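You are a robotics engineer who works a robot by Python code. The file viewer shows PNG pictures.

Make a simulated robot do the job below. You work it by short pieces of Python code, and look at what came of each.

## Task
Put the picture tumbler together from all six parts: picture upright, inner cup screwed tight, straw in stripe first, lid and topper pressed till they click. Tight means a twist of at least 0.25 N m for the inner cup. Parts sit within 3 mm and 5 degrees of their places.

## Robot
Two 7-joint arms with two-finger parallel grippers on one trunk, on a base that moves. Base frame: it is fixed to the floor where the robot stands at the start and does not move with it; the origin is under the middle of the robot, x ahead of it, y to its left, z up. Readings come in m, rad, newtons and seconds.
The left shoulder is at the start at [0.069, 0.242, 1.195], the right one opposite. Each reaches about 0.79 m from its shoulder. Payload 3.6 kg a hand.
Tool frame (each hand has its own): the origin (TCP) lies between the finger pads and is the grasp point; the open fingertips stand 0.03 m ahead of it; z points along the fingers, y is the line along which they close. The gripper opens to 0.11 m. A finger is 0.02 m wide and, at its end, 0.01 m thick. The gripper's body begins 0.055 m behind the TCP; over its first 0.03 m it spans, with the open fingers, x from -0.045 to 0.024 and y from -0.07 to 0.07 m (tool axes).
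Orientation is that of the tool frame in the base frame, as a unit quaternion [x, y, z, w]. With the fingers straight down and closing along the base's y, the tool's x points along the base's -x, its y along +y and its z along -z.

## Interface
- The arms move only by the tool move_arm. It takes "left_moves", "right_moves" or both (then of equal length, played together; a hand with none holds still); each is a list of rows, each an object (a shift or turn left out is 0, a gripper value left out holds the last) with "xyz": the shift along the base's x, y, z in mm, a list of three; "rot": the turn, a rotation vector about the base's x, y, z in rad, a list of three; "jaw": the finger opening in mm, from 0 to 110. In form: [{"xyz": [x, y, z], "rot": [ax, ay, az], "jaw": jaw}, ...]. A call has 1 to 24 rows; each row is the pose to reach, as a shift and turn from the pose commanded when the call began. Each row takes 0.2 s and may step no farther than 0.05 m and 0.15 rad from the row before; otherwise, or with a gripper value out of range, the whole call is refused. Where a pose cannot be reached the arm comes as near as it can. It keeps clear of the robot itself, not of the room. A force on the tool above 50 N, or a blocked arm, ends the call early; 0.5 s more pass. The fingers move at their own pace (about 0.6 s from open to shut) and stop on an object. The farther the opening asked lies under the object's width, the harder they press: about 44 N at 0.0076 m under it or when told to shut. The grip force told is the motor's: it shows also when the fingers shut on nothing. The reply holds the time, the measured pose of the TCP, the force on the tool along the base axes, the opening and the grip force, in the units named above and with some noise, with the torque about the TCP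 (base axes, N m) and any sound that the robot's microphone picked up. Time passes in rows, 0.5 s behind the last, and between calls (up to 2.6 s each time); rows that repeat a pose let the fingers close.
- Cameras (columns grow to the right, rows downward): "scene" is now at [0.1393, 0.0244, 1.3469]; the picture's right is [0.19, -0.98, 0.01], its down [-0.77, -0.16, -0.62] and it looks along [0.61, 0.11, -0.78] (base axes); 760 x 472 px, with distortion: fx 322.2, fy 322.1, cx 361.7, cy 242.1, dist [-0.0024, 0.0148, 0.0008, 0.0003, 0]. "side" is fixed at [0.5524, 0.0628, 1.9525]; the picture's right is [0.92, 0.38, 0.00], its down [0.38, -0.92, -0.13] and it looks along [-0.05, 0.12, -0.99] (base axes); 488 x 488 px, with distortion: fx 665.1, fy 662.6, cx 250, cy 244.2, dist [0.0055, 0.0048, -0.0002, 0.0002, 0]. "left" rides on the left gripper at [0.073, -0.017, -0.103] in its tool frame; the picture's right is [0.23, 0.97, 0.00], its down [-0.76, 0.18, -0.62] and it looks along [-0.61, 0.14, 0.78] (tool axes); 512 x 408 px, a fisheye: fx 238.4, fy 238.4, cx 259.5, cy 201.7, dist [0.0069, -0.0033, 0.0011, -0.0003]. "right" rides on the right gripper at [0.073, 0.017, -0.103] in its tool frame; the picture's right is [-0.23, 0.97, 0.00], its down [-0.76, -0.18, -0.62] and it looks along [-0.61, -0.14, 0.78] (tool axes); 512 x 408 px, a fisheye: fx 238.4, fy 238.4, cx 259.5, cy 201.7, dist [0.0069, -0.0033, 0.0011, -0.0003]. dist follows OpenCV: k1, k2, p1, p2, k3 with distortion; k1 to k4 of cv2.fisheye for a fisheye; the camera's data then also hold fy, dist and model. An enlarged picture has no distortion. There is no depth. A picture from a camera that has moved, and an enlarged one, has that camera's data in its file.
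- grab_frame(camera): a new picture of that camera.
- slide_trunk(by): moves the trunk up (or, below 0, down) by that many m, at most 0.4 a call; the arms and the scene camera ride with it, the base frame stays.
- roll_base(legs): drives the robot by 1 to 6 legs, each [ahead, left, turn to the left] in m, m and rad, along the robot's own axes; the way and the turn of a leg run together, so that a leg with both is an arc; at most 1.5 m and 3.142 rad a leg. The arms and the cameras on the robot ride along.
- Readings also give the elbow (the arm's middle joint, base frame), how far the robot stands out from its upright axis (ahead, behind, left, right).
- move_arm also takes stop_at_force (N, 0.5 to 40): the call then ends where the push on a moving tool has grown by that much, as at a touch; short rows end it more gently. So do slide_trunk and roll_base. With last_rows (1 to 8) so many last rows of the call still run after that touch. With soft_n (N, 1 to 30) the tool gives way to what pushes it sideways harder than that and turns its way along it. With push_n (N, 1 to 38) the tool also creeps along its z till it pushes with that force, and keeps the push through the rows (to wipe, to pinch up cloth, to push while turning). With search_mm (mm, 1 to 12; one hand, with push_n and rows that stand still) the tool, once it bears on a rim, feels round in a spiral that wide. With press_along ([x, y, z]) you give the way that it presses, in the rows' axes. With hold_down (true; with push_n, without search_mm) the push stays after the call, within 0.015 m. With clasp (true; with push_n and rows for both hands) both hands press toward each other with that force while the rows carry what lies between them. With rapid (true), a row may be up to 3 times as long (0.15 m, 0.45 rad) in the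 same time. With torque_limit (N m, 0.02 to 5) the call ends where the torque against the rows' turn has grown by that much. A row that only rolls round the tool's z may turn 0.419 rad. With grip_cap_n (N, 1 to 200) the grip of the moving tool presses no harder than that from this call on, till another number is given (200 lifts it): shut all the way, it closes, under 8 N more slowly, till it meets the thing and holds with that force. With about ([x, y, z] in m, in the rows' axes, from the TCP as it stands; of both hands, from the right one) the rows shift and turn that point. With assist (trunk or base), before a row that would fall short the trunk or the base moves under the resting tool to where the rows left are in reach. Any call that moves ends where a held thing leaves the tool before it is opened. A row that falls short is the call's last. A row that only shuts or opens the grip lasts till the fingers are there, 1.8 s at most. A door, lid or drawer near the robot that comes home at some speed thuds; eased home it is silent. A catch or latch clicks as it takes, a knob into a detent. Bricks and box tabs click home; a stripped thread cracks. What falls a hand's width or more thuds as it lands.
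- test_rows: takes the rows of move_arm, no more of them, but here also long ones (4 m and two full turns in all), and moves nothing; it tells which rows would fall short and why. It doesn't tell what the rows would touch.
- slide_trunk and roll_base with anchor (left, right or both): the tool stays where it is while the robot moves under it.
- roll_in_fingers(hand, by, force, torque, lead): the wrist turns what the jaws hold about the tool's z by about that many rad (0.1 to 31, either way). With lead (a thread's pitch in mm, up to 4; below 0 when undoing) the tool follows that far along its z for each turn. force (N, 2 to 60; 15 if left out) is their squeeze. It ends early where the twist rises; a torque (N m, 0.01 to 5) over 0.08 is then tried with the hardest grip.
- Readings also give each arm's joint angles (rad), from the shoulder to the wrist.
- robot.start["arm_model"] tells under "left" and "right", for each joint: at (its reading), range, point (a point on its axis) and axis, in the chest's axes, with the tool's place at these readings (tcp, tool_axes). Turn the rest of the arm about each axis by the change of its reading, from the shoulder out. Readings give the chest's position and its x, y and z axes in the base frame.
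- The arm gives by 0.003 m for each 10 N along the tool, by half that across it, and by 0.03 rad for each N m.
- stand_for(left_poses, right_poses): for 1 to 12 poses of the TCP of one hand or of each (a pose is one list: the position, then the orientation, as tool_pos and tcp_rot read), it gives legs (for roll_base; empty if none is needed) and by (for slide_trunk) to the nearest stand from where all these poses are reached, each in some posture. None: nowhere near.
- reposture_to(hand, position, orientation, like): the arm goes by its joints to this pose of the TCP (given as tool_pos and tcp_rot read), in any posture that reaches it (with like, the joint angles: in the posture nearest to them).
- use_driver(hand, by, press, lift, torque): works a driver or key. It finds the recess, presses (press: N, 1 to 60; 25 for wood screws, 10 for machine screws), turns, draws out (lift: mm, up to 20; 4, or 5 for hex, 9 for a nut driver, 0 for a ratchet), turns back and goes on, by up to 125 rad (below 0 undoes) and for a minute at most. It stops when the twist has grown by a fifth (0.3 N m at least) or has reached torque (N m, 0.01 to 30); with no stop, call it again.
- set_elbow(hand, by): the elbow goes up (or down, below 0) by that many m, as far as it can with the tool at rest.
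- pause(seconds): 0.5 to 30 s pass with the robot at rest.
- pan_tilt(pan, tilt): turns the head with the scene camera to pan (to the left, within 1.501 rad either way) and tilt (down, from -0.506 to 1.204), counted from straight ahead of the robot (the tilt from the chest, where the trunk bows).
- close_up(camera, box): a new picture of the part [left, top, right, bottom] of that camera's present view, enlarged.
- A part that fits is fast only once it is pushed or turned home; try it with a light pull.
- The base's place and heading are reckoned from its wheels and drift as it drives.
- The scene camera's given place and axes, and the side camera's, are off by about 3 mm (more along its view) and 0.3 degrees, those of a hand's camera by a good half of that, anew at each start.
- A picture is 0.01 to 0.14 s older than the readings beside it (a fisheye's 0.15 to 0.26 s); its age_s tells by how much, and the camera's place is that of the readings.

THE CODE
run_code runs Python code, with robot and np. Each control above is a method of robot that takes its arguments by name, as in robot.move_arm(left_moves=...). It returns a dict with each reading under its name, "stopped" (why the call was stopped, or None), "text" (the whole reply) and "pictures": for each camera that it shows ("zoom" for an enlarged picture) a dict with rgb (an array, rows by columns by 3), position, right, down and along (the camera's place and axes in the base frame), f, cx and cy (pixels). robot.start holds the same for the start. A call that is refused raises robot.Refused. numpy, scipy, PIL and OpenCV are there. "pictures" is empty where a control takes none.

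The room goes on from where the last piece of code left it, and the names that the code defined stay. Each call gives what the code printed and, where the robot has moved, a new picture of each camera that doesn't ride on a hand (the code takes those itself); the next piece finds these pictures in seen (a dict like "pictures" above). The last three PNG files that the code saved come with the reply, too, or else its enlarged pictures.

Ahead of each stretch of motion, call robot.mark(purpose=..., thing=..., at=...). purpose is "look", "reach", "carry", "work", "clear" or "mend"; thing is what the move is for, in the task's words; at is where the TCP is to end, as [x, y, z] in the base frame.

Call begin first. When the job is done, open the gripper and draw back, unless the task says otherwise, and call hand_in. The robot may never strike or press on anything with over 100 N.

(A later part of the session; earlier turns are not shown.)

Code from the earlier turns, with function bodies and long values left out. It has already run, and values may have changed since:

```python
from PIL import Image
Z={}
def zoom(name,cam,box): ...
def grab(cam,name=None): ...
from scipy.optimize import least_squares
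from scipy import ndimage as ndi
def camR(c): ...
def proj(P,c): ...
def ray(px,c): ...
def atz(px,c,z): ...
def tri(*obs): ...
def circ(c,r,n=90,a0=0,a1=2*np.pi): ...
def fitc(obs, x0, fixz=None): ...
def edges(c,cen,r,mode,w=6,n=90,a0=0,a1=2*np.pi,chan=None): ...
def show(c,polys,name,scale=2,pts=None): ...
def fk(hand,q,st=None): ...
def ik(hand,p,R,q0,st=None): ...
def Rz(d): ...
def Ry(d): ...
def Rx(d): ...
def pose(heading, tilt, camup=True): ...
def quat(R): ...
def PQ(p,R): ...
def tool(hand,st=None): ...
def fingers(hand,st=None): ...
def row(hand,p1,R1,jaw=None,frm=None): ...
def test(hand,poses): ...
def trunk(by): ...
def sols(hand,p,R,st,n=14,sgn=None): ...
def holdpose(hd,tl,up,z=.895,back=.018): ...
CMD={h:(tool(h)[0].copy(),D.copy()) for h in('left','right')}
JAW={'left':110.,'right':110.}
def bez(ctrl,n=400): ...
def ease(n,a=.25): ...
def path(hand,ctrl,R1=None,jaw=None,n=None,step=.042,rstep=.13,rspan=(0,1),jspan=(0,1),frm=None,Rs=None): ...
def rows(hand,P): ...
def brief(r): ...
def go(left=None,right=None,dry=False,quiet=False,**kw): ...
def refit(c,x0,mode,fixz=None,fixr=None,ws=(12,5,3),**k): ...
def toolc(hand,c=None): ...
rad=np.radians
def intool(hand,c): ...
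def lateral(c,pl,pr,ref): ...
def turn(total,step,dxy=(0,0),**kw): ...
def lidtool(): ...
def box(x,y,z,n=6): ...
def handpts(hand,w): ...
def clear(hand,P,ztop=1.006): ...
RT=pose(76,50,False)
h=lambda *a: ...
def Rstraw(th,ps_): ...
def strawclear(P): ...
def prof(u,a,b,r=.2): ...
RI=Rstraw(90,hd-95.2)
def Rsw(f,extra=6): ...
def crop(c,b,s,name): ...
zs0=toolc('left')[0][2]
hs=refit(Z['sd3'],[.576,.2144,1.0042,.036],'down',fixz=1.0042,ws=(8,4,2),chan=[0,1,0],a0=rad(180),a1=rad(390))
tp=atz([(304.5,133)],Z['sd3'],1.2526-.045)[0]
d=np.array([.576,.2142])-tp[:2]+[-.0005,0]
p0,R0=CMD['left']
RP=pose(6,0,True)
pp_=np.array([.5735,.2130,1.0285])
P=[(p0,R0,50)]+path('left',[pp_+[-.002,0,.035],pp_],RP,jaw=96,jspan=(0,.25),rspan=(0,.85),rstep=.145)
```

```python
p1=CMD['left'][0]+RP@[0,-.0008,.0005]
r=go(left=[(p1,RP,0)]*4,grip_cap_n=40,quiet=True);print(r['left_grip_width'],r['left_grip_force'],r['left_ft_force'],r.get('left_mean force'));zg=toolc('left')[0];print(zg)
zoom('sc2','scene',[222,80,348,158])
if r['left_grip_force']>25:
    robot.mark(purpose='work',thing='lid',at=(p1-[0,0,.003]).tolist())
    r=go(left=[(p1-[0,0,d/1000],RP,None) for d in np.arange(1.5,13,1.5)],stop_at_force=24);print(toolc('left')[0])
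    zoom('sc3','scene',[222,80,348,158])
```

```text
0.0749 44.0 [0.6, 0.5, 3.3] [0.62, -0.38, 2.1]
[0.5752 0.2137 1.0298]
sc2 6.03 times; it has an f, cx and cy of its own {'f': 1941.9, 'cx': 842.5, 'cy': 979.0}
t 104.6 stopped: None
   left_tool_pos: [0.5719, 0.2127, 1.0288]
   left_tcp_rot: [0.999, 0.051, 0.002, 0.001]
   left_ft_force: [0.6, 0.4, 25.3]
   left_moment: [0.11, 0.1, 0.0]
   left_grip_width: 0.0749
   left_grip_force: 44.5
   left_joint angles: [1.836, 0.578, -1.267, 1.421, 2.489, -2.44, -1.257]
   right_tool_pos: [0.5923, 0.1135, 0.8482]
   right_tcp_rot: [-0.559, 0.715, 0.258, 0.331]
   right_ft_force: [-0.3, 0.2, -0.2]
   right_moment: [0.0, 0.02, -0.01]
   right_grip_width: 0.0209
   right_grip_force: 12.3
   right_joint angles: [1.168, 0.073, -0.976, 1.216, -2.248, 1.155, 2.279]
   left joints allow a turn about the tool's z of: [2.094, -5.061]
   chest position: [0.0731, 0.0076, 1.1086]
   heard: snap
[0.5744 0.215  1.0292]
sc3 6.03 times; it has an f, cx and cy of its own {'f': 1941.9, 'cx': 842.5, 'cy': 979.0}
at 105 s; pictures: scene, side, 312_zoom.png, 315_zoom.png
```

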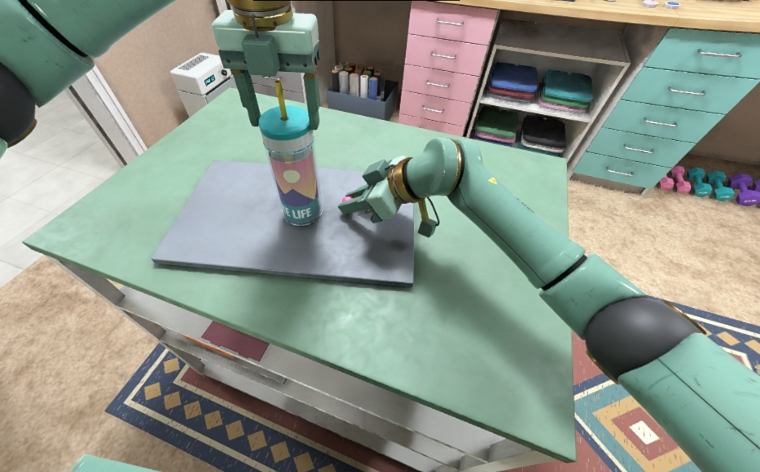

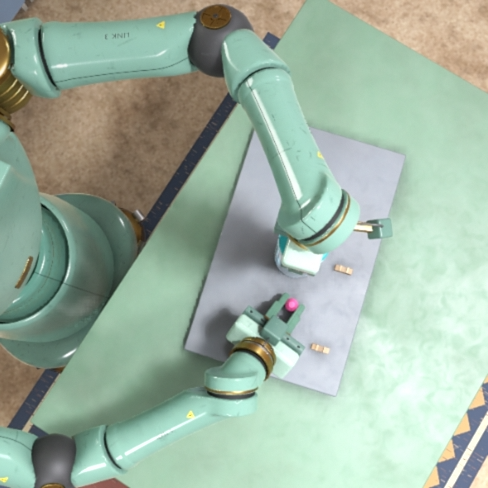

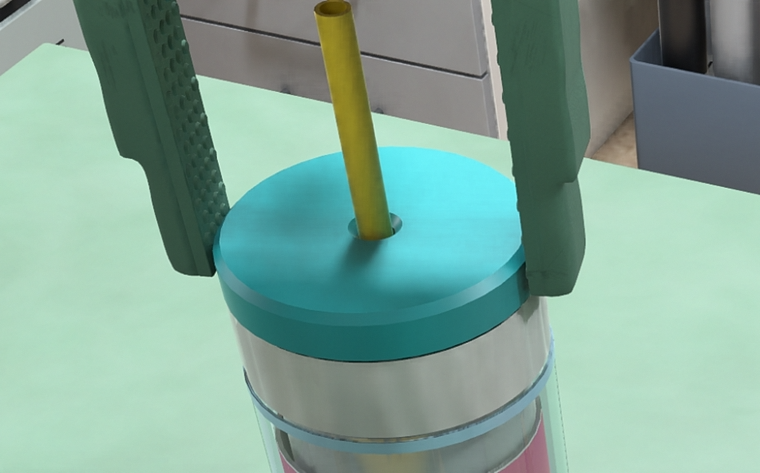

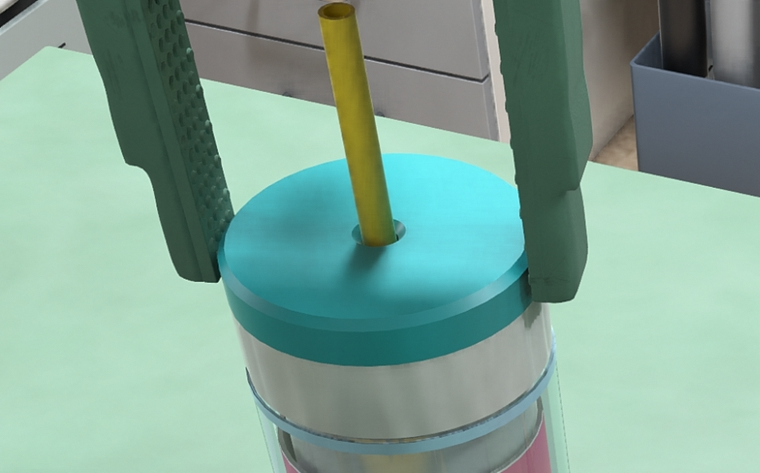

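```python
PL=[(p1+[0,0,d/1000],RP,None) for d in(-8,-4,-1,1.5,3.5)]
PR=path('right',[CMD['right'][0]+[0,-.004,.04]],n=5)
r=go(left=PL,right=PR,grip_cap_n=40);print(toolc('left')[0])
zoom('sc4','scene',[200,90,400,235]);zoom('r2z','right',[195,110,325,240])
c=Z['sc4'];show(c,[circ([.5765,.2128,.812],.0385,a0=rad(110),a1=rad(300)),circ([.5765,.2128,.9706],.0385,a0=rad(110),a1=rad(300))],'a')
Image.fromarray(np.concatenate([Z['r1z']['rgb'],Z['r2z']['rgb']],1)).save('b.png')
zoom('sc5','scene',[222,80,348,158]);Image.fromarray(Z['sc5']['rgb']).save('c.png')
```

```text
t 106.0 stopped: None
   left_tool_pos: [0.572, 0.2126, 1.0322]
   left_tcp_rot: [0.999, 0.052, -0.001, 0.002]
   left_ft_force: [0.6, -0.2, -2.5]
   left_moment: [-0.01, -0.04, 0.01]
   left_grip_width: 0.0749
   left_grip_force: 43.9
   left_joint angles: [1.855, 0.578, -1.279, 1.417, 2.513, -2.445, -1.251]
   right_tool_pos: [0.5947, 0.1101, 0.8875]
   right_tcp_rot: [-0.558, 0.715, 0.257, 0.333]
   right_ft_force: [0.1, -0.3, -0.4]
   right_moment: [-0.03, 0.0, -0.01]
   right_grip_width: 0.0208
   right_grip_force: 42.0
   right_joint angles: [1.229, 0.101, -0.969, 1.293, -2.26, 1.227, 2.337]
   left joints allow a turn about the tool's z of: [2.094, -5.061]
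   right joints allow a turn about the tool's z of: [1.047, -5.585]
   chest position: [0.0759, 0.0089, 1.1102]
[0.5745 0.2143 1.0314]
sc4 3.26 times; it has an f, cx and cy of its own {'f': 1048.8, 'cx': 580.8, 'cy': 495.6}
r2z 3.65 times; it has an f, cx and cy of its own {'f': 869.8, 'cx': 253.7, 'cy': 364.2}
sc5 6.03 times; it has an f, cx and cy of its own {'f': 1941.9, 'cx': 842.5, 'cy': 979.0}
at 106 s; pictures: scene, side, a.png, b.png, c.png
```

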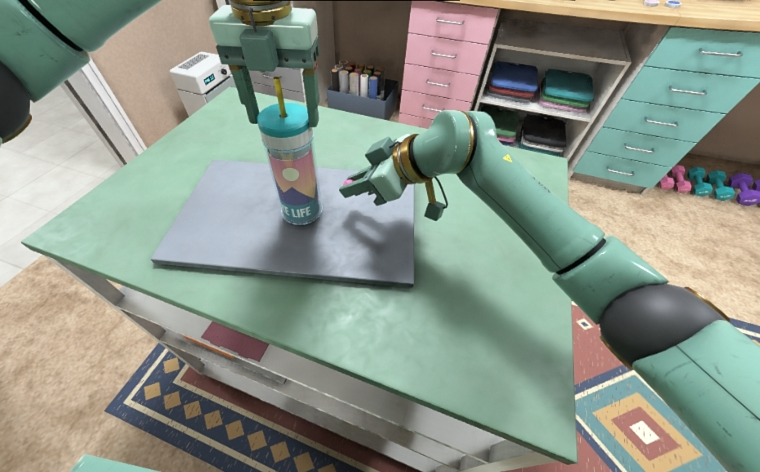

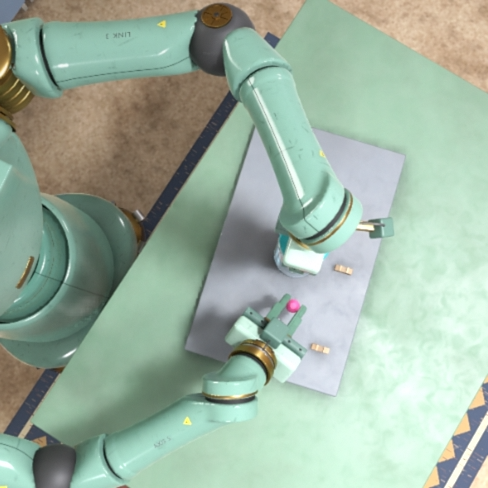

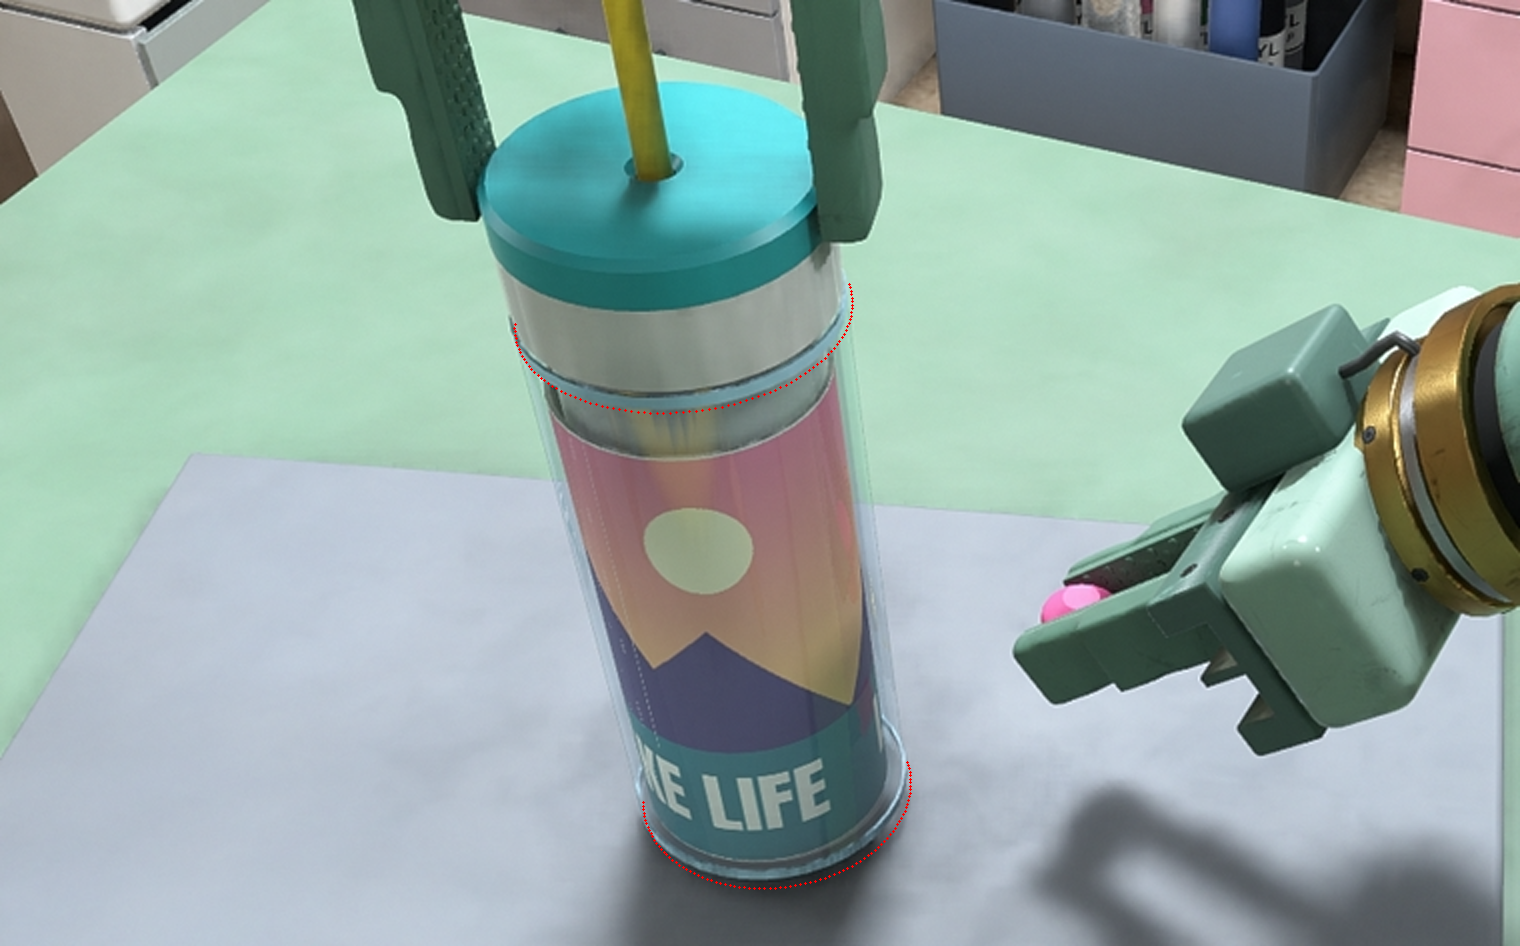

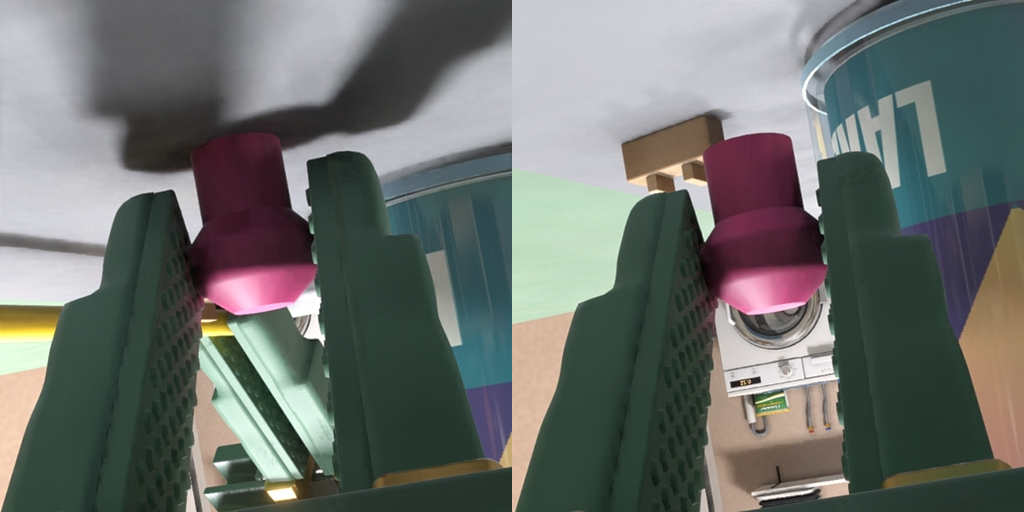

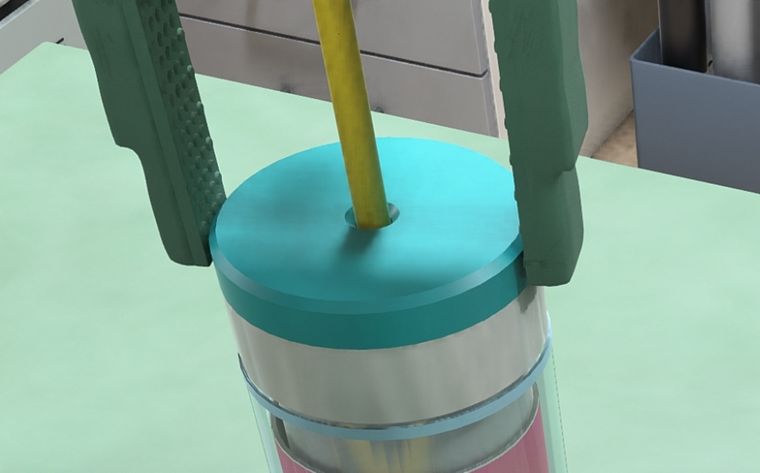

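```python
pd=p1+[0,0,-.0003]
r=go(left=[(p1+[0,0,.0015],RP,None),(pd,RP,None)],quiet=True);print(r['left_ft_force'])
robot.mark(purpose='clear',thing='lid',at=[.48,.38,1.10])
r=go(left=[(pd,RP,96)],quiet=True);print(r['left_grip_width'])
zoom('sc3','scene',[222,60,348,138]);zoom('l2z','left',[200,130,320,250])
RO=pose(6,15,True)
PL=path('left',[pd+[0,0,.06],[.49,.205,1.10],[.47,.26,1.11],[.48,.38,1.10]],RO,n=13)
q0=CMD['right'][0];q1=np.array([.5922,.112,.8487])+[.576-.6009,.214-.1303,1.0556+.011-.812]
PR=path('right',[q0+[-.005,-.035,.12],q0+[-.01,-.03,.26],q1+[0,-.01,.03],q1],RT,n=13)
stp=np.c_[np.full(12,.5735),np.full(12,.2135),np.linspace(1.0,1.06,12)]
for a,b in zip(PL,PR):
    A=np.concatenate(list(handpts('left',96).values()))@a[1].T+a[0];B=np.r_[np.concatenate(list(handpts('right',21).values()))@b[1].T+b[0],[b[0]+RT[:,2]*.023-[0,0,.019]]]
    print(a[0].round(3),b[0].round(3),'hands %.0f  L-straw %.0f  R-straw %.0f'%tuple(1000*np.linalg.norm(u[:,None]-v[None],axis=2).min() for u,v in((A,B),(A,stp),(B,stp))))
JAW['right']=0;clear('right',PR[3:10]);clear('left',PL[:5])
go(left=PL,right=PR+[(q1-[0,0,.035],RT,None)],dry=True)
```

```text
[-1.1, -0.8, -1.2]
0.0958
sc3 6.03 times; it has an f, cx and cy of its own {'f': 1943.2, 'cx': 842.5, 'cy': 1100.2}
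l2z 4.05 times; it has an f, cx and cy of its own {'f': 965.8, 'cx': 253.5, 'cy': 307.3}
[0.573 0.214 1.034] [0.592 0.106 0.896] hands 66  L-straw 29  R-straw 119
[0.57  0.214 1.047] [0.591 0.102 0.911] hands 68  L-straw 42  R-straw 119
[0.558 0.214 1.065] [0.59  0.097 0.936] hands 71  L-straw 46  R-straw 112
[0.539 0.217 1.081] [0.589 0.093 0.966] hands 77  L-straw 46  R-straw 99
[0.518 0.227 1.092] [0.587 0.091 0.996] hands 88  L-straw 50  R-straw 91
[0.501 0.243 1.098] [0.585 0.092 1.026] hands 97  L-straw 58  R-straw 88
[0.488 0.265 1.102] [0.583 0.098 1.056] hands 103  L-straw 67  R-straw 83
[0.482 0.289 1.104] [0.58  0.108 1.084] hands 112  L-straw 75  R-straw 73
[0.479 0.314 1.104] [0.577 0.127 1.107] hands 114  L-straw 87  R-straw 64
[0.478 0.339 1.103] [0.572 0.154 1.119] hands 111  L-straw 102  R-straw 50
[0.479 0.361 1.101] [0.569 0.179 1.118] hands 106  L-straw 117  R-straw 30
[0.48  0.374 1.1  ] [0.568 0.192 1.109] hands 104  L-straw 127  R-straw 16
[0.48 0.38 1.1 ] [0.567 0.196 1.103] hands 105  L-straw 132  R-straw 10
[0.589 0.093 0.966] | fing tumb 51 mat 124 | body tumb 95 mat 168 | cam tumb 185 mat 133
[0.587 0.091 0.996] | fing tumb 52 mat 154 | body tumb 110 mat 198 | cam tumb 187 mat 163
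[0.585 0.092 1.026] | fing tumb 52 mat 184 | body tumb 127 mat 228 | cam tumb 189 mat 193
[0.583 0.098 1.056] | fing tumb 59 mat 213 | body tumb 142 mat 257 | cam tumb 192 mat 223
[0.58  0.108 1.084] | fing tumb 69 mat 241 | body tumb 153 mat 285 | cam tumb 194 mat 251
[0.577 0.127 1.107] | fing tumb 79 mat 264 | body tumb 156 mat 308 | cam tumb 192 mat 274
[0.572 0.154 1.119] | fing tumb 87 mat 277 | body tumb 152 mat 321 | cam tumb 181 mat 286
[0.573 0.214 1.034] | fing tumb 9 mat 188 | body tumb 82 mat 273 | cam tumb 121 mat 311
[0.57  0.214 1.047] | fing tumb 14 mat 201 | body tumb 95 mat 285 | cam tumb 135 mat 325
[0.558 0.214 1.065] | fing tumb 30 mat 219 | body tumb 113 mat 302 | cam tumb 153 mat 344
[0.539 0.217 1.081] | fing tumb 46 mat 235 | body tumb 129 mat 317 | cam tumb 171 mat 361
[0.518 0.227 1.092] | fing tumb 58 mat 245 | body tumb 142 mat 326 | cam tumb 183 mat 373
14 rows: every row is in reach
at 108 s; pictures: scene, side, 325_zoom.png, 326_zoom.png
```

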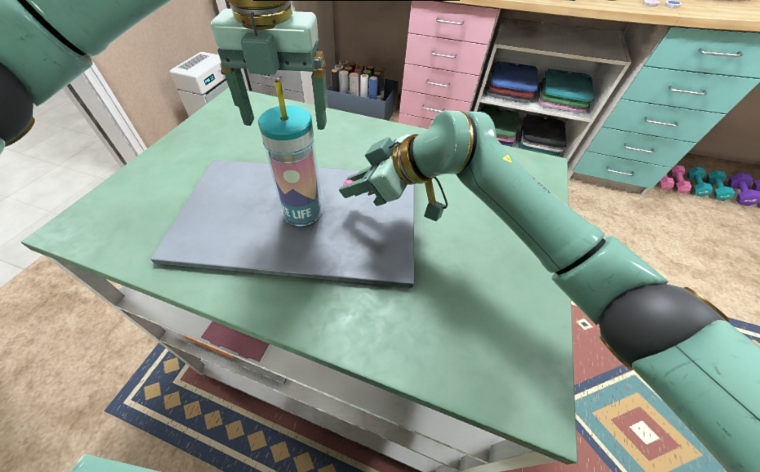

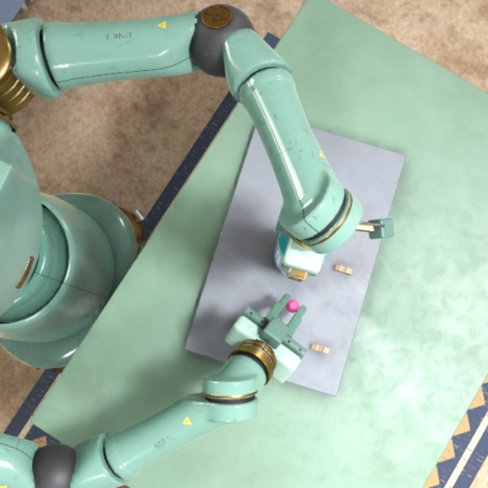

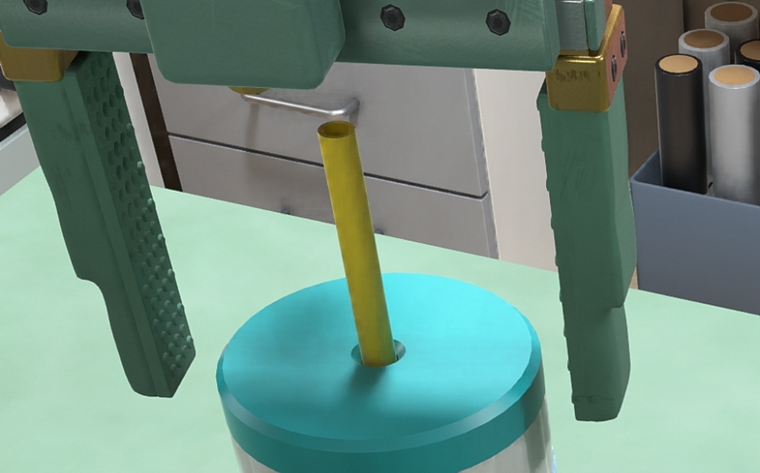

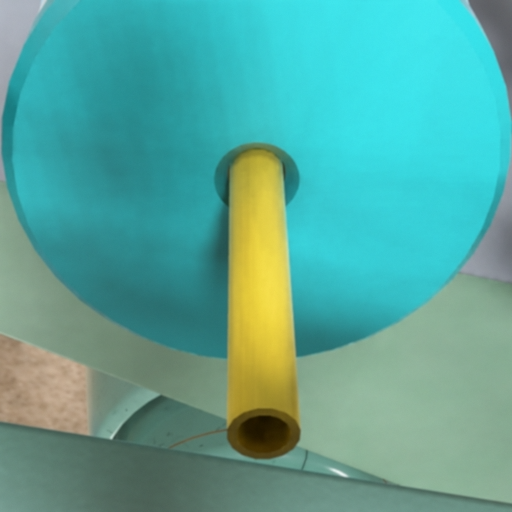

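```python
print(tri(((336.5,130),Z['sc3']),((263.5,433),Z['l2z'])),tri(((378.5,352),Z['sc3']),((257,180),Z['l2z'])))
robot.mark(purpose='carry',thing='topper',at=(q1-[0,0,.022]).tolist())
r=go(left=PL,right=PR);print(CMD['right'][0],toolc('right')[0])
zoom('sc3','scene',[215,45,341,123]);zoom('sd3','side',[268,195,349,276]);zoom('r2z','right',[205,105,305,205])
```

```text
(array([0.5718, 0.211 , 1.0567]), array([0.0009, 0.0009])) (array([0.573 , 0.2117, 1.0045]), array([0.0008, 0.0008]))
t 110.6 stopped: None
   left_tool_pos: [0.4802, 0.3779, 1.0993]
   left_tcp_rot: [0.99, 0.051, 0.129, -0.004]
   left_ft_force: [-0.4, 0.5, 0.3]
   left_moment: [-0.01, -0.02, -0.02]
   left_grip_width: 0.0958
   left_grip_force: 0.1
   left_joint angles: [2.042, 1.185, -1.267, 1.881, 2.534, -2.384, -1.445]
   right_tool_pos: [0.5688, 0.1971, 1.1021]
   right_tcp_rot: [-0.559, 0.715, 0.257, 0.332]
   right_ft_force: [-0.7, 0.2, -0.6]
   right_moment: [-0.04, 0.0, 0.01]
   right_grip_width: 0.0208
   right_grip_force: 42.2
   right_joint angles: [1.695, -0.15, -0.934, 1.122, -2.25, 1.464, 2.534]
   left joints allow a turn about the tool's z of: [1.92, -4.887]
   right joints allow a turn about the tool's z of: [0.698, -5.585]
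   chest position: [0.0757, 0.0088, 1.1102]
[0.5673 0.1957 1.1033] [0.5681 0.1979 1.1025]
sc3 6.03 times; it has an f, cx and cy of its own {'f': 1943.2, 'cx': 884.8, 'cy': 1190.5}
sd3 6.01 times; it has an f, cx and cy of its own {'f': 3995.1, 'cx': -107.3, 'cy': 296.4}
r2z 4.76 times; it has an f, cx and cy of its own {'f': 1135.0, 'cx': 279.5, 'cy': 495.9}
at 111 s; pictures: scene, side, 331_zoom.png, 332_zoom.png, 333_zoom.png
```

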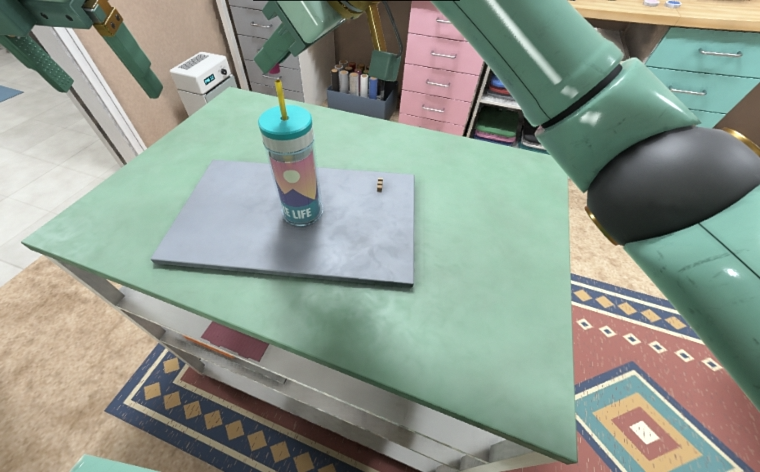

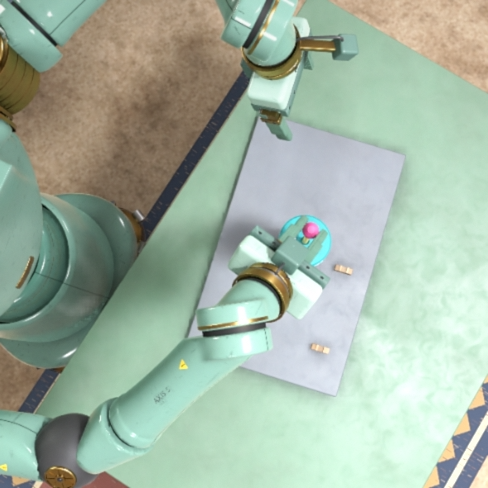

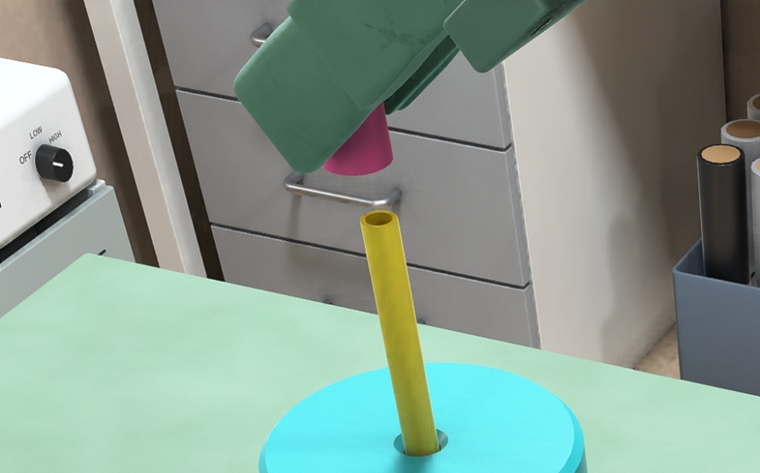

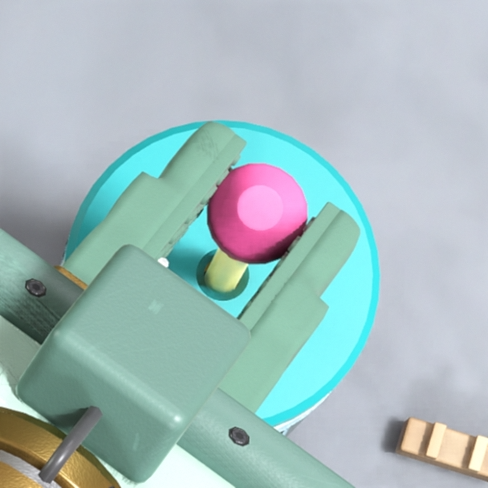

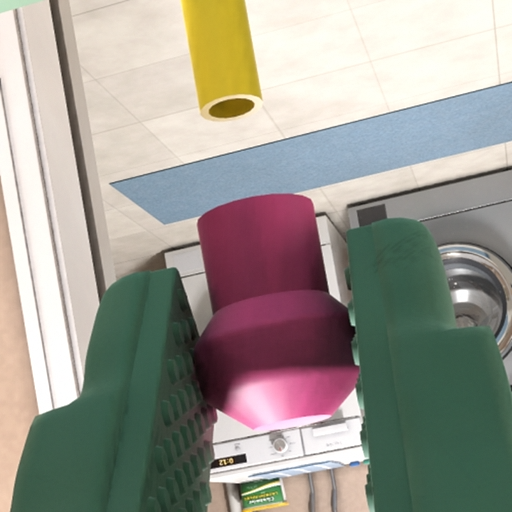

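```python
s_,e=tri(((379,218),Z['sc3']),((231,107.5),Z['r2z']));t_,e2=tri(((358.5,163),Z['sc3']),((255.5,214),Z['r2z']));print(s_,e,t_,e2,t_-s_)
a=lateral(Z['r2z'],(199,113),(263,101),s_);b=lateral(Z['r2z'],(197,224),(314,204),s_);print(a,b,lateral(Z['r2z'],(182,2),(245,2),s_),sep='\n')
print(lateral(Z['sc3'],(360,221),(398.5,216),s_),lateral(Z['sc3'],(324,166),(393,159),s_),lateral(Z['sc3'],(403,443),(438,438),s_),sep='\n')
print('side: topper',atz([(259.5,206)],Z['sd3'],t_[2]+.0263),'hole',atz([(222,274)],Z['sd3'],1.0025))
crop(Z['sc3'],(300,120,420,240),8,'a')
```

```text
[0.572  0.2101 1.0584] [0.0013 0.0013] [0.5715 0.2119 1.0708] [0.0023 0.0023] [-0.0005  0.0018  0.0125]
('offset', np.float64(-0.28), 'along', array([-0.9323,  0.3617]), 'r', np.float64(4.08))
('offset', np.float64(0.46), 'along', array([-0.9342,  0.3568]), 'r', np.float64(7.4))
('offset', np.float64(-0.2), 'along', array([-0.9325,  0.3611]), 'r', np.float64(3.91))
('offset', np.float64(-0.14), 'along', array([-0.4288,  0.9034]), 'r', np.float64(4.08))
('offset', np.float64(1.85), 'along', array([-0.433 ,  0.9014]), 'r', np.float64(7.09))
('offset', np.float64(0.23), 'along', array([-0.4296,  0.903 ]), 'r', np.float64(4.07))
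side: topper [[0.5751 0.2158 1.0971]] hole [[0.5754 0.214  1.0025]]
at 111 s; pictures: a.png
```

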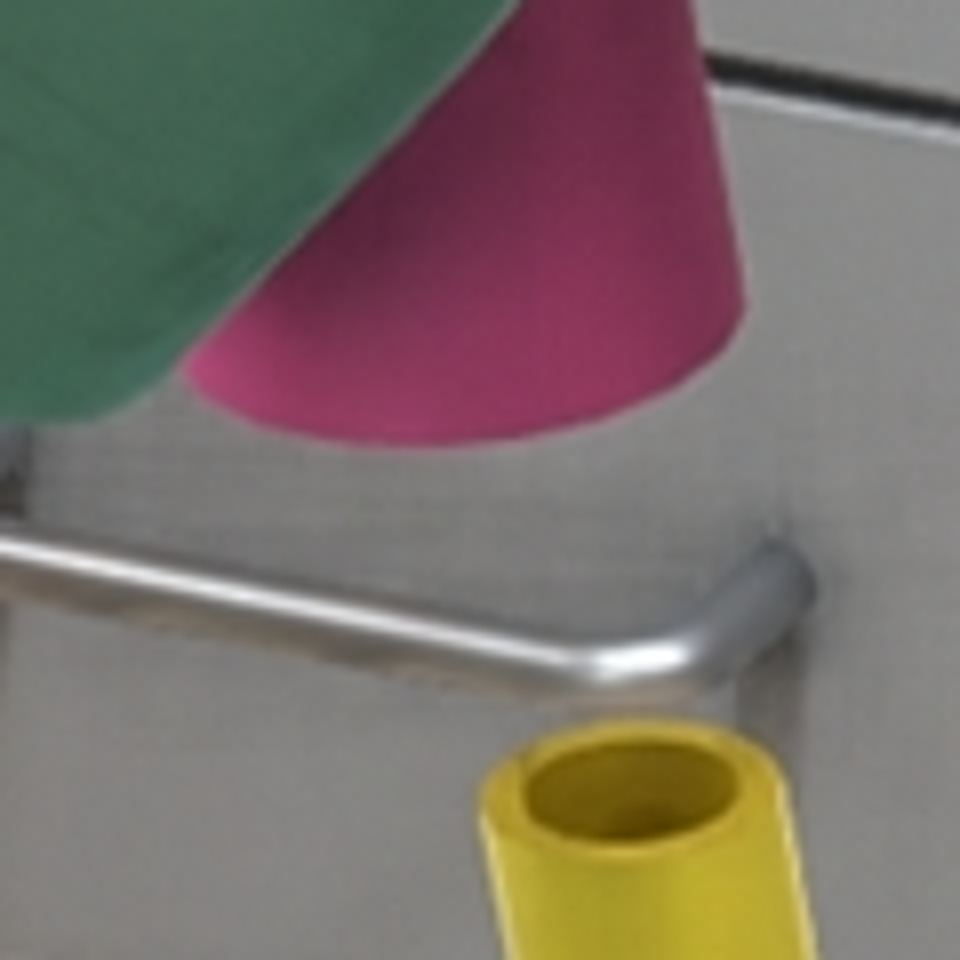

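```python
q0=CMD['right'][0].copy()
r=go(right=[(q0+[-.0001*u,-.0024*u,-.009*u],RT,None) for u in(.4,.8,1)],quiet=True);print(r['right_ft_force'],toolc('right')[0])
zoom('sc3','scene',[215,45,341,123]);zoom('r2z','right',[205,105,305,205])
crop(Z['sc3'],(315,150,435,270),8,'a');crop(Z['r2z'],(170,140,330,300),6,'b')
```

```text
[-0.3, 0.4, 0.3] [0.5679 0.1949 1.0935]
sc3 6.03 times; it has an f, cx and cy of its own {'f': 1943.2, 'cx': 884.8, 'cy': 1190.5}
r2z 4.76 times; it has an f, cx and cy of its own {'f': 1135.0, 'cx': 279.5, 'cy': 495.9}
at 112 s; pictures: scene, side, a.png, b.png
```

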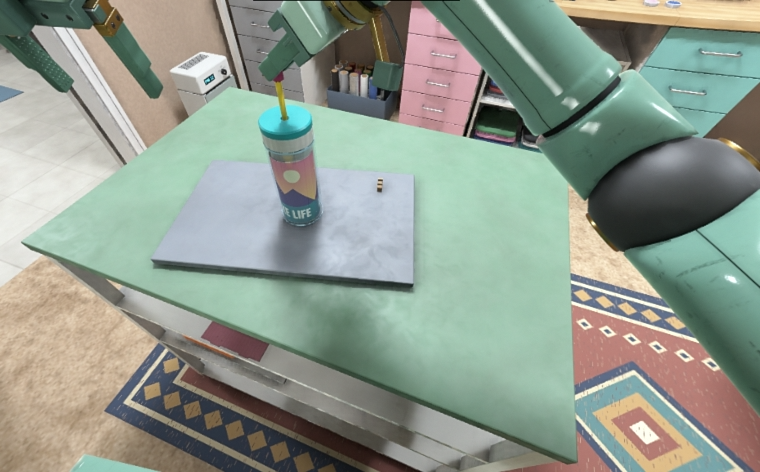

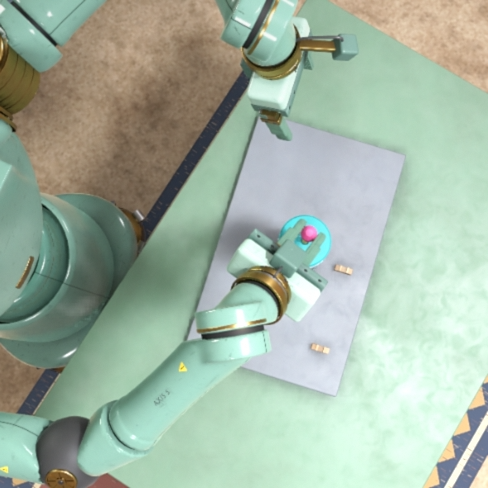

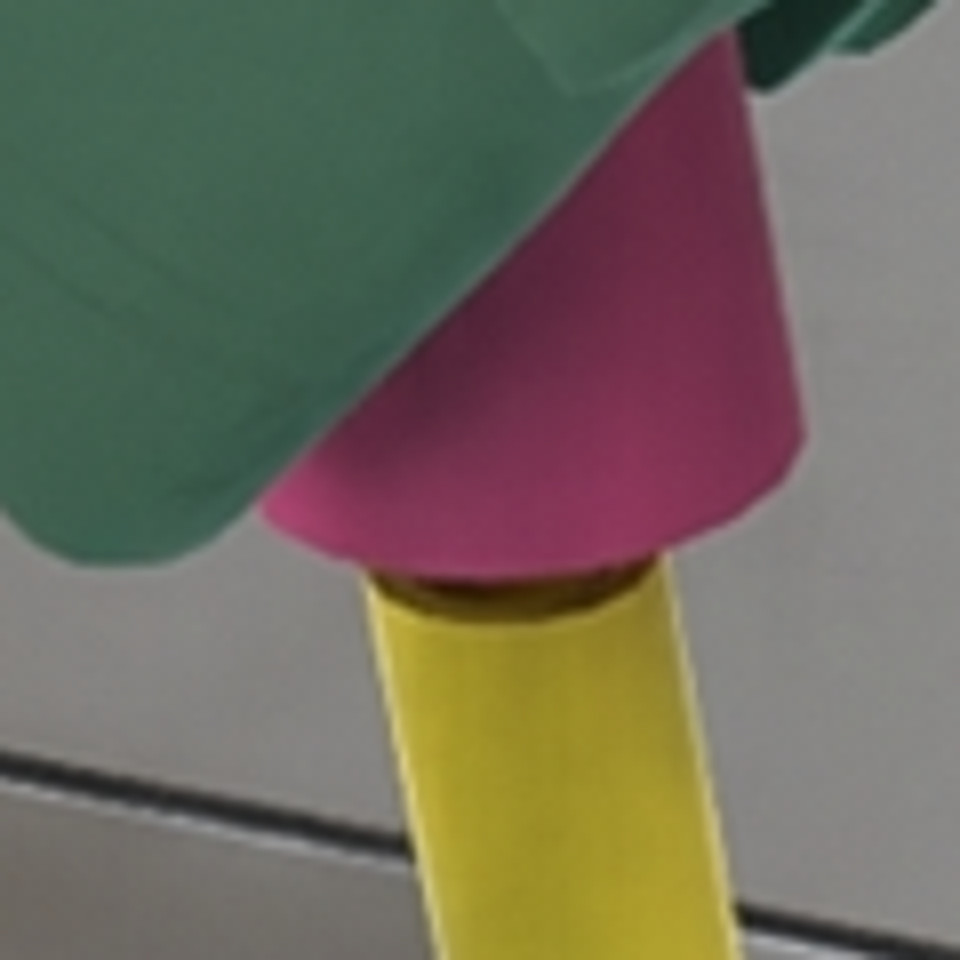

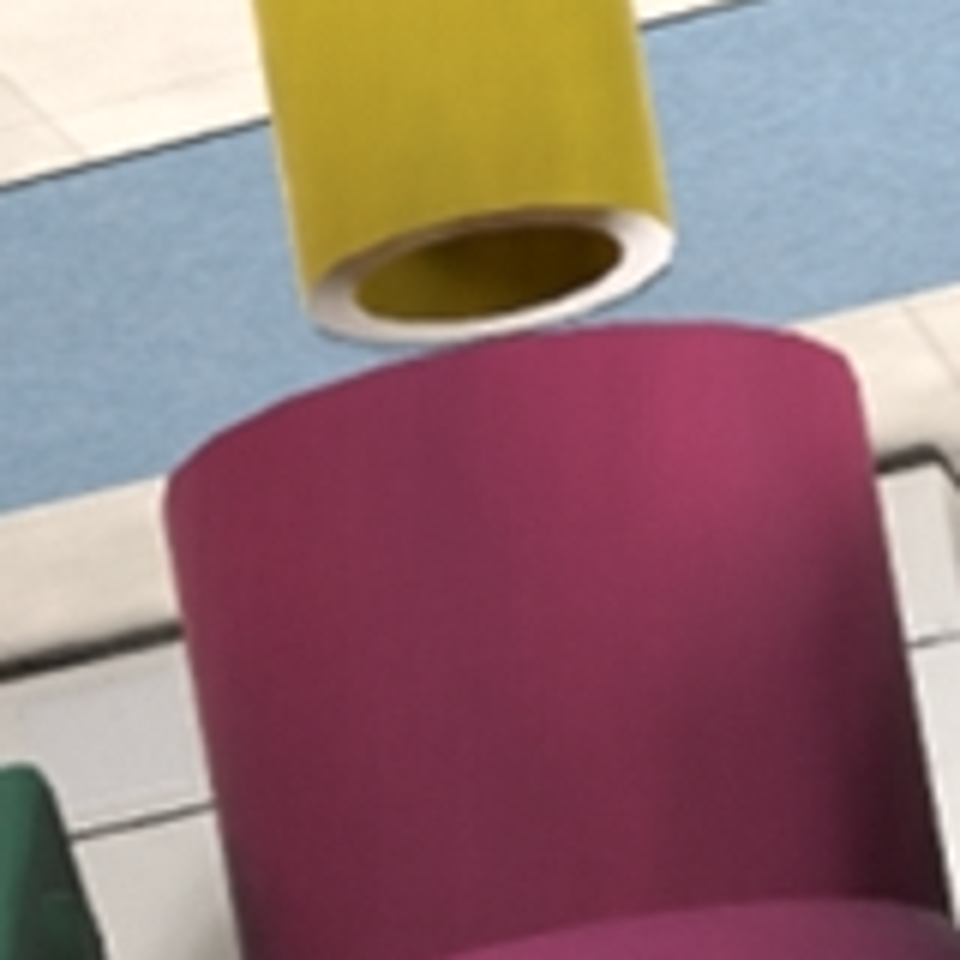

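```python
q0=CMD['right'][0].copy()
robot.mark(purpose='work',thing='topper',at=(q0-[0,0,.014]).tolist())
r=go(right=[(q0+[.0002,.0006,-d/1000],RT,None) for d in np.arange(1.5,24,1.5)],stop_at_force=12);print(toolc('right')[0])
zoom('sc3','scene',[215,55,341,133]);zoom('r2z','right',[195,85,315,205])
```

```text
t 115.0 stopped: stopped in row 15 (right hand): the force on the tool changed by as much as was asked; the commanded pose now lies on the row's line, as far along as the tool got
   left_tool_pos: [0.4801, 0.3782, 1.0996]
   left_tcp_rot: [0.99, 0.052, 0.129, -0.005]
   left_ft_force: [-0.4, 0.0, 1.2]
   left_moment: [0.0, 0.01, 0.03]
   left_grip_width: 0.0958
   left_grip_force: 0.1
   left_joint angles: [2.042, 1.185, -1.267, 1.88, 2.534, -2.386, -1.445]
   right_tool_pos: [0.5675, 0.195, 1.0768]
   right_tcp_rot: [-0.558, 0.713, 0.261, 0.335]
   right_ft_force: [-0.6, 0.3, 3.2]
   right_moment: [0.02, -0.07, 0.0]
   right_grip_width: 0.0208
   right_grip_force: 41.9
   right_joint angles: [1.63, -0.127, -0.948, 1.175, -2.265, 1.429, 2.55]
   right joints allow a turn about the tool's z of: [0.698, -5.585]
   chest position: [0.0743, 0.0082, 1.1098]
   heard: snap
   stopped in row 15 (right hand): the force on the tool changed by as much as was asked; the commanded pose now lies on the row's line, as far along as the tool got
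[0.5671 0.1949 1.0781]
sc3 6.03 times; it has an f, cx and cy of its own {'f': 1943.2, 'cx': 884.8, 'cy': 1130.2}
r2z 3.83 times; it has an f, cx and cy of its own {'f': 912.6, 'cx': 275.9, 'cy': 499.0}
at 115 s; pictures: scene, side, 342_zoom.png, 343_zoom.png
```

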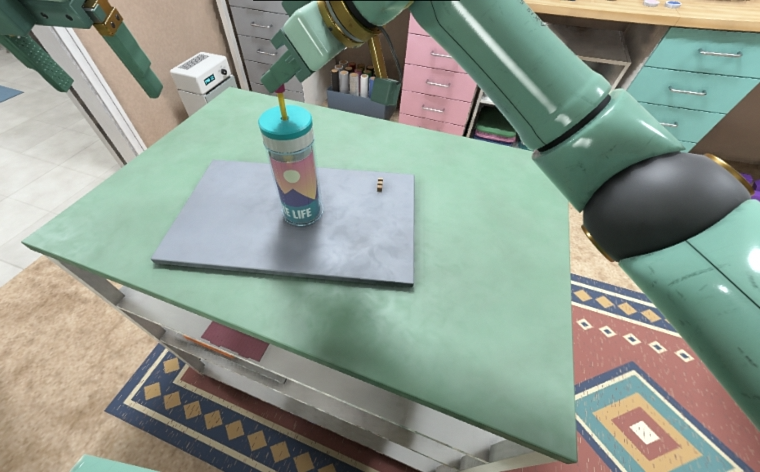

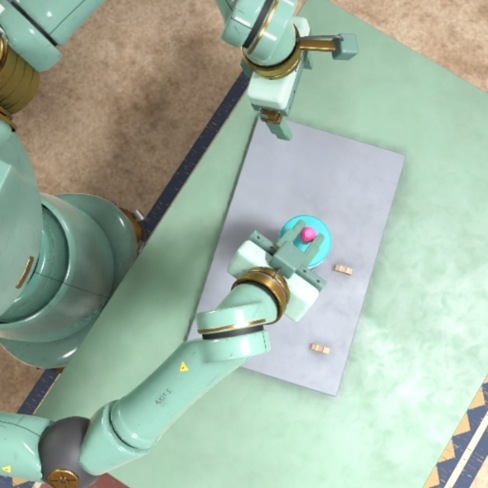

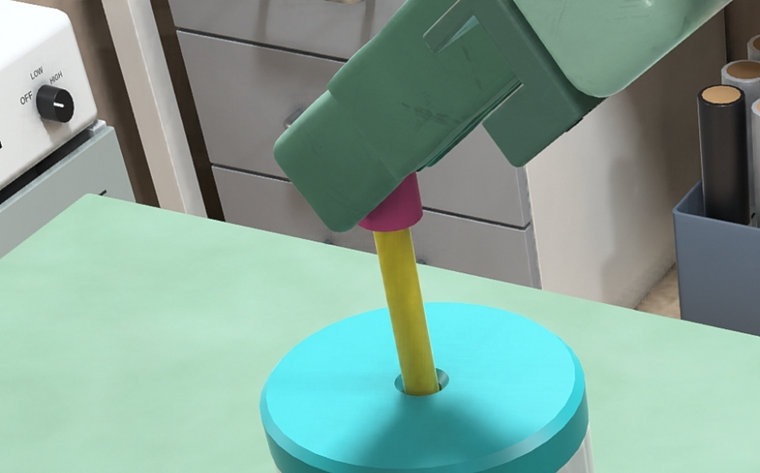

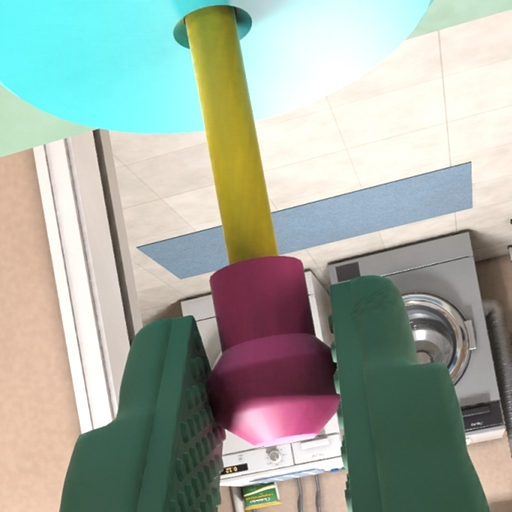

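```python
def sil(c,ref,r,zs,chan,w=6,modes=('any','any')):
    g=ndi.gaussian_filter(c['rgb'].astype(float)@np.array(chan,float),.8)
    v=np.array(ref)-c['position'][:2];m=v/np.linalg.norm(v);n=np.array([-m[1],m[0]]);o=[]
    for z in zs:
        pp=proj([[*(ref+n*r),z],[*(ref-n*r),z]],c);d=pp[0]-pp[1];d/=np.linalg.norm(d);e=[]
        for p,sg in zip(pp,(1,-1)):
            q=p+np.arange(-w,w,.05)[:,None]*d*sg;val=ndi.map_coordinates(g,[q[:,1],q[:,0]],order=3,prefilter=False,mode='nearest');e.append(q[np.argmax(abs(np.gradient(val)))])
        l=lateral(c,e[0],e[1],ref);o.append([z,l[1],l[5]])
    o=np.array(o);s=least_squares(lambda x:x[0]+x[1]*(o[:,0]-1.0)*1000-o[:,1],[0,0],loss='soft_l1',f_scale=.05).x
    return 'offset at z=1: %.2f mm, lean %.2f deg, r %.2f'%(s[0],np.degrees(s[1]),np.median(o[:,2])),n,o
ref=np.array([.5745,.2118])
a=sil(Z['sc3'],ref,.004,np.linspace(1.008,1.04,20),[1,0,-1],w=9);print('scene straw',a[:2],a[2][::4].T)
zoom('sc4','scene',[200,80,400,235])
b=sil(Z['sc4'],ref,.0385,np.linspace(.84,.96,25),[1,1,1],w=4);print('scene shell',b[:2],b[2][::3].T)
print(refit(Z['sc4'],[.576,.2128,.8158,.0379],'ridge',fixz=.8158,fixr=.0379,ws=(4,2),a0=rad(120),a1=rad(320)),refit(Z['sc4'],[.576,.2128,1.0025,.036],'down',fixz=1.0025,fixr=.036,ws=(4,2),chan=[0,0,1]))
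a=sil(Z['r2z'],np.array([.5715,.210]),.004,np.linspace(1.014,1.042,20),[1,0,-1],w=12);print('right straw',a[:2],a[2][::4].T)
grab('right','r1');zoom('sd3','side',[268,200,349,281]);Image.fromarray(Z['sd3']['rgb']).save('a.png');grab('left','l1')
```

```text
scene straw ('offset at z=1: 0.22 mm, lean -0.19 deg, r 3.93', array([-0.4296,  0.903 ])) [[1.008  1.0147 1.0215 1.0282 1.0349]
 [0.19   0.18   0.17   0.12   0.09  ]
 [3.9    3.93   3.95   3.94   3.96  ]]
sc4 3.05 times; it has an f, cx and cy of its own {'f': 981.1, 'cx': 567.7, 'cy': 494.1}
scene shell ('offset at z=1: -0.05 mm, lean 0.01 deg, r 38.08', array([-0.4296,  0.903 ])) [[ 0.84   0.855  0.87   0.885  0.9    0.915  0.93   0.945  0.96 ]
 [-1.01  -0.81   0.09   0.85  -0.08  -0.37  -0.08  -0.87   0.07 ]
 [37.07  37.17  38.1   37.26  38.14  37.77  38.11  37.26  36.42 ]]
(array([0.5756, 0.2125, 0.8158, 0.0379]), 0.231) (array([0.5771, 0.213 , 1.0025, 0.036 ]), 0.26)
right straw ('offset at z=1: -0.37 mm, lean 0.40 deg, r 3.94', array([-0.9349,  0.3549])) [[ 1.014   1.0199  1.0258  1.0317  1.0376]
 [-0.28   -0.24   -0.16   -0.15   -0.12  ]
 [ 3.87    3.89    3.95    3.97    3.93  ]]
sd3 6.00 times; it has an f, cx and cy of its own {'f': 3991.0, 'cx': -106.9, 'cy': 266.3}
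at 115 s; pictures: r1.png, a.png, l1.png
```

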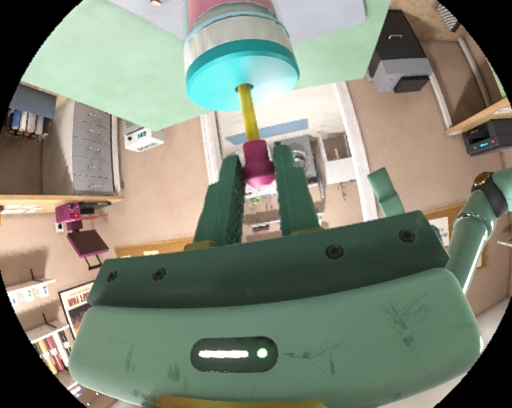

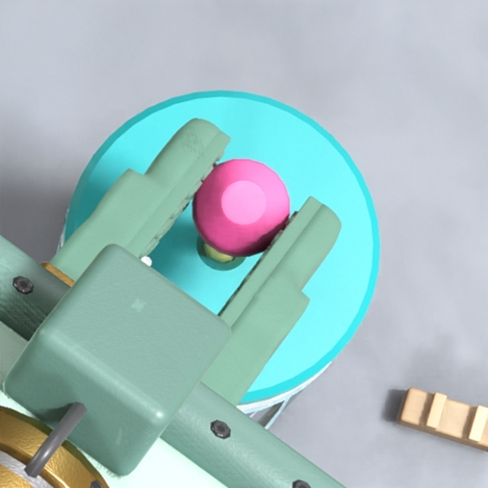

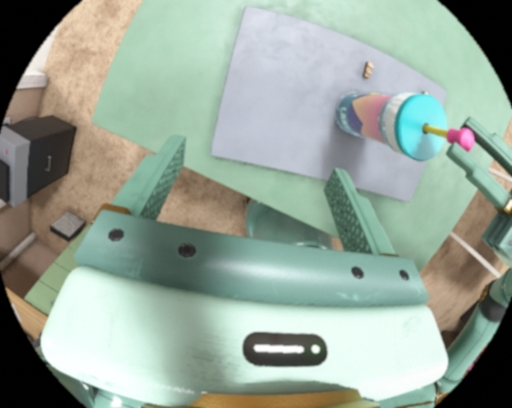

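```python
def sidelean():
    c=zoom('sd3','side',[268,200,349,281])
    l=refit(c,[.5753,.214,1.0028,.036],'down',fixz=1.0028,fixr=.036,ws=(3,2),chan=[0,1,0],a0=rad(-50),a1=rad(195))
    t=refit(c,[*atz([(242.5,202)],c,1.070)[0],.005],'down',fixz=1.070,ws=(6,4,2),chan=[0,1,0]);print('side lid',l,'topper',t,'diff mm',(t[0]-l[0])[:2]*1000)
sidelean()
zoom('l3z','left',[325,70,490,180]);zoom('l4z','left',[395,85,485,175]);zoom('r3z','right',[170,0,320,195])
```

```text
sd3 6.00 times; it has an f, cx and cy of its own {'f': 3991.0, 'cx': -106.9, 'cy': 266.3}
side lid (array([0.5756, 0.2139, 1.0028, 0.036 ]), 0.029) topper (array([0.5747, 0.2138, 1.07  , 0.005 ]), 0.002) diff mm [-0.894  -0.1129]
l3z 1.47 times; it has an f, cx and cy of its own {'f': 351.0, 'cx': -99.4, 'cy': 446.9}
l4z 2.27 times; it has an f, cx and cy of its own {'f': 541.8, 'cx': -347.3, 'cy': 512.3}
r3z 1.82 times; it has an f, cx and cy of its own {'f': 434.9, 'cx': 296.6, 'cy': 524.0}
at 115 s; pictures: 350_zoom.png, 351_zoom.png, 352_zoom.png
```

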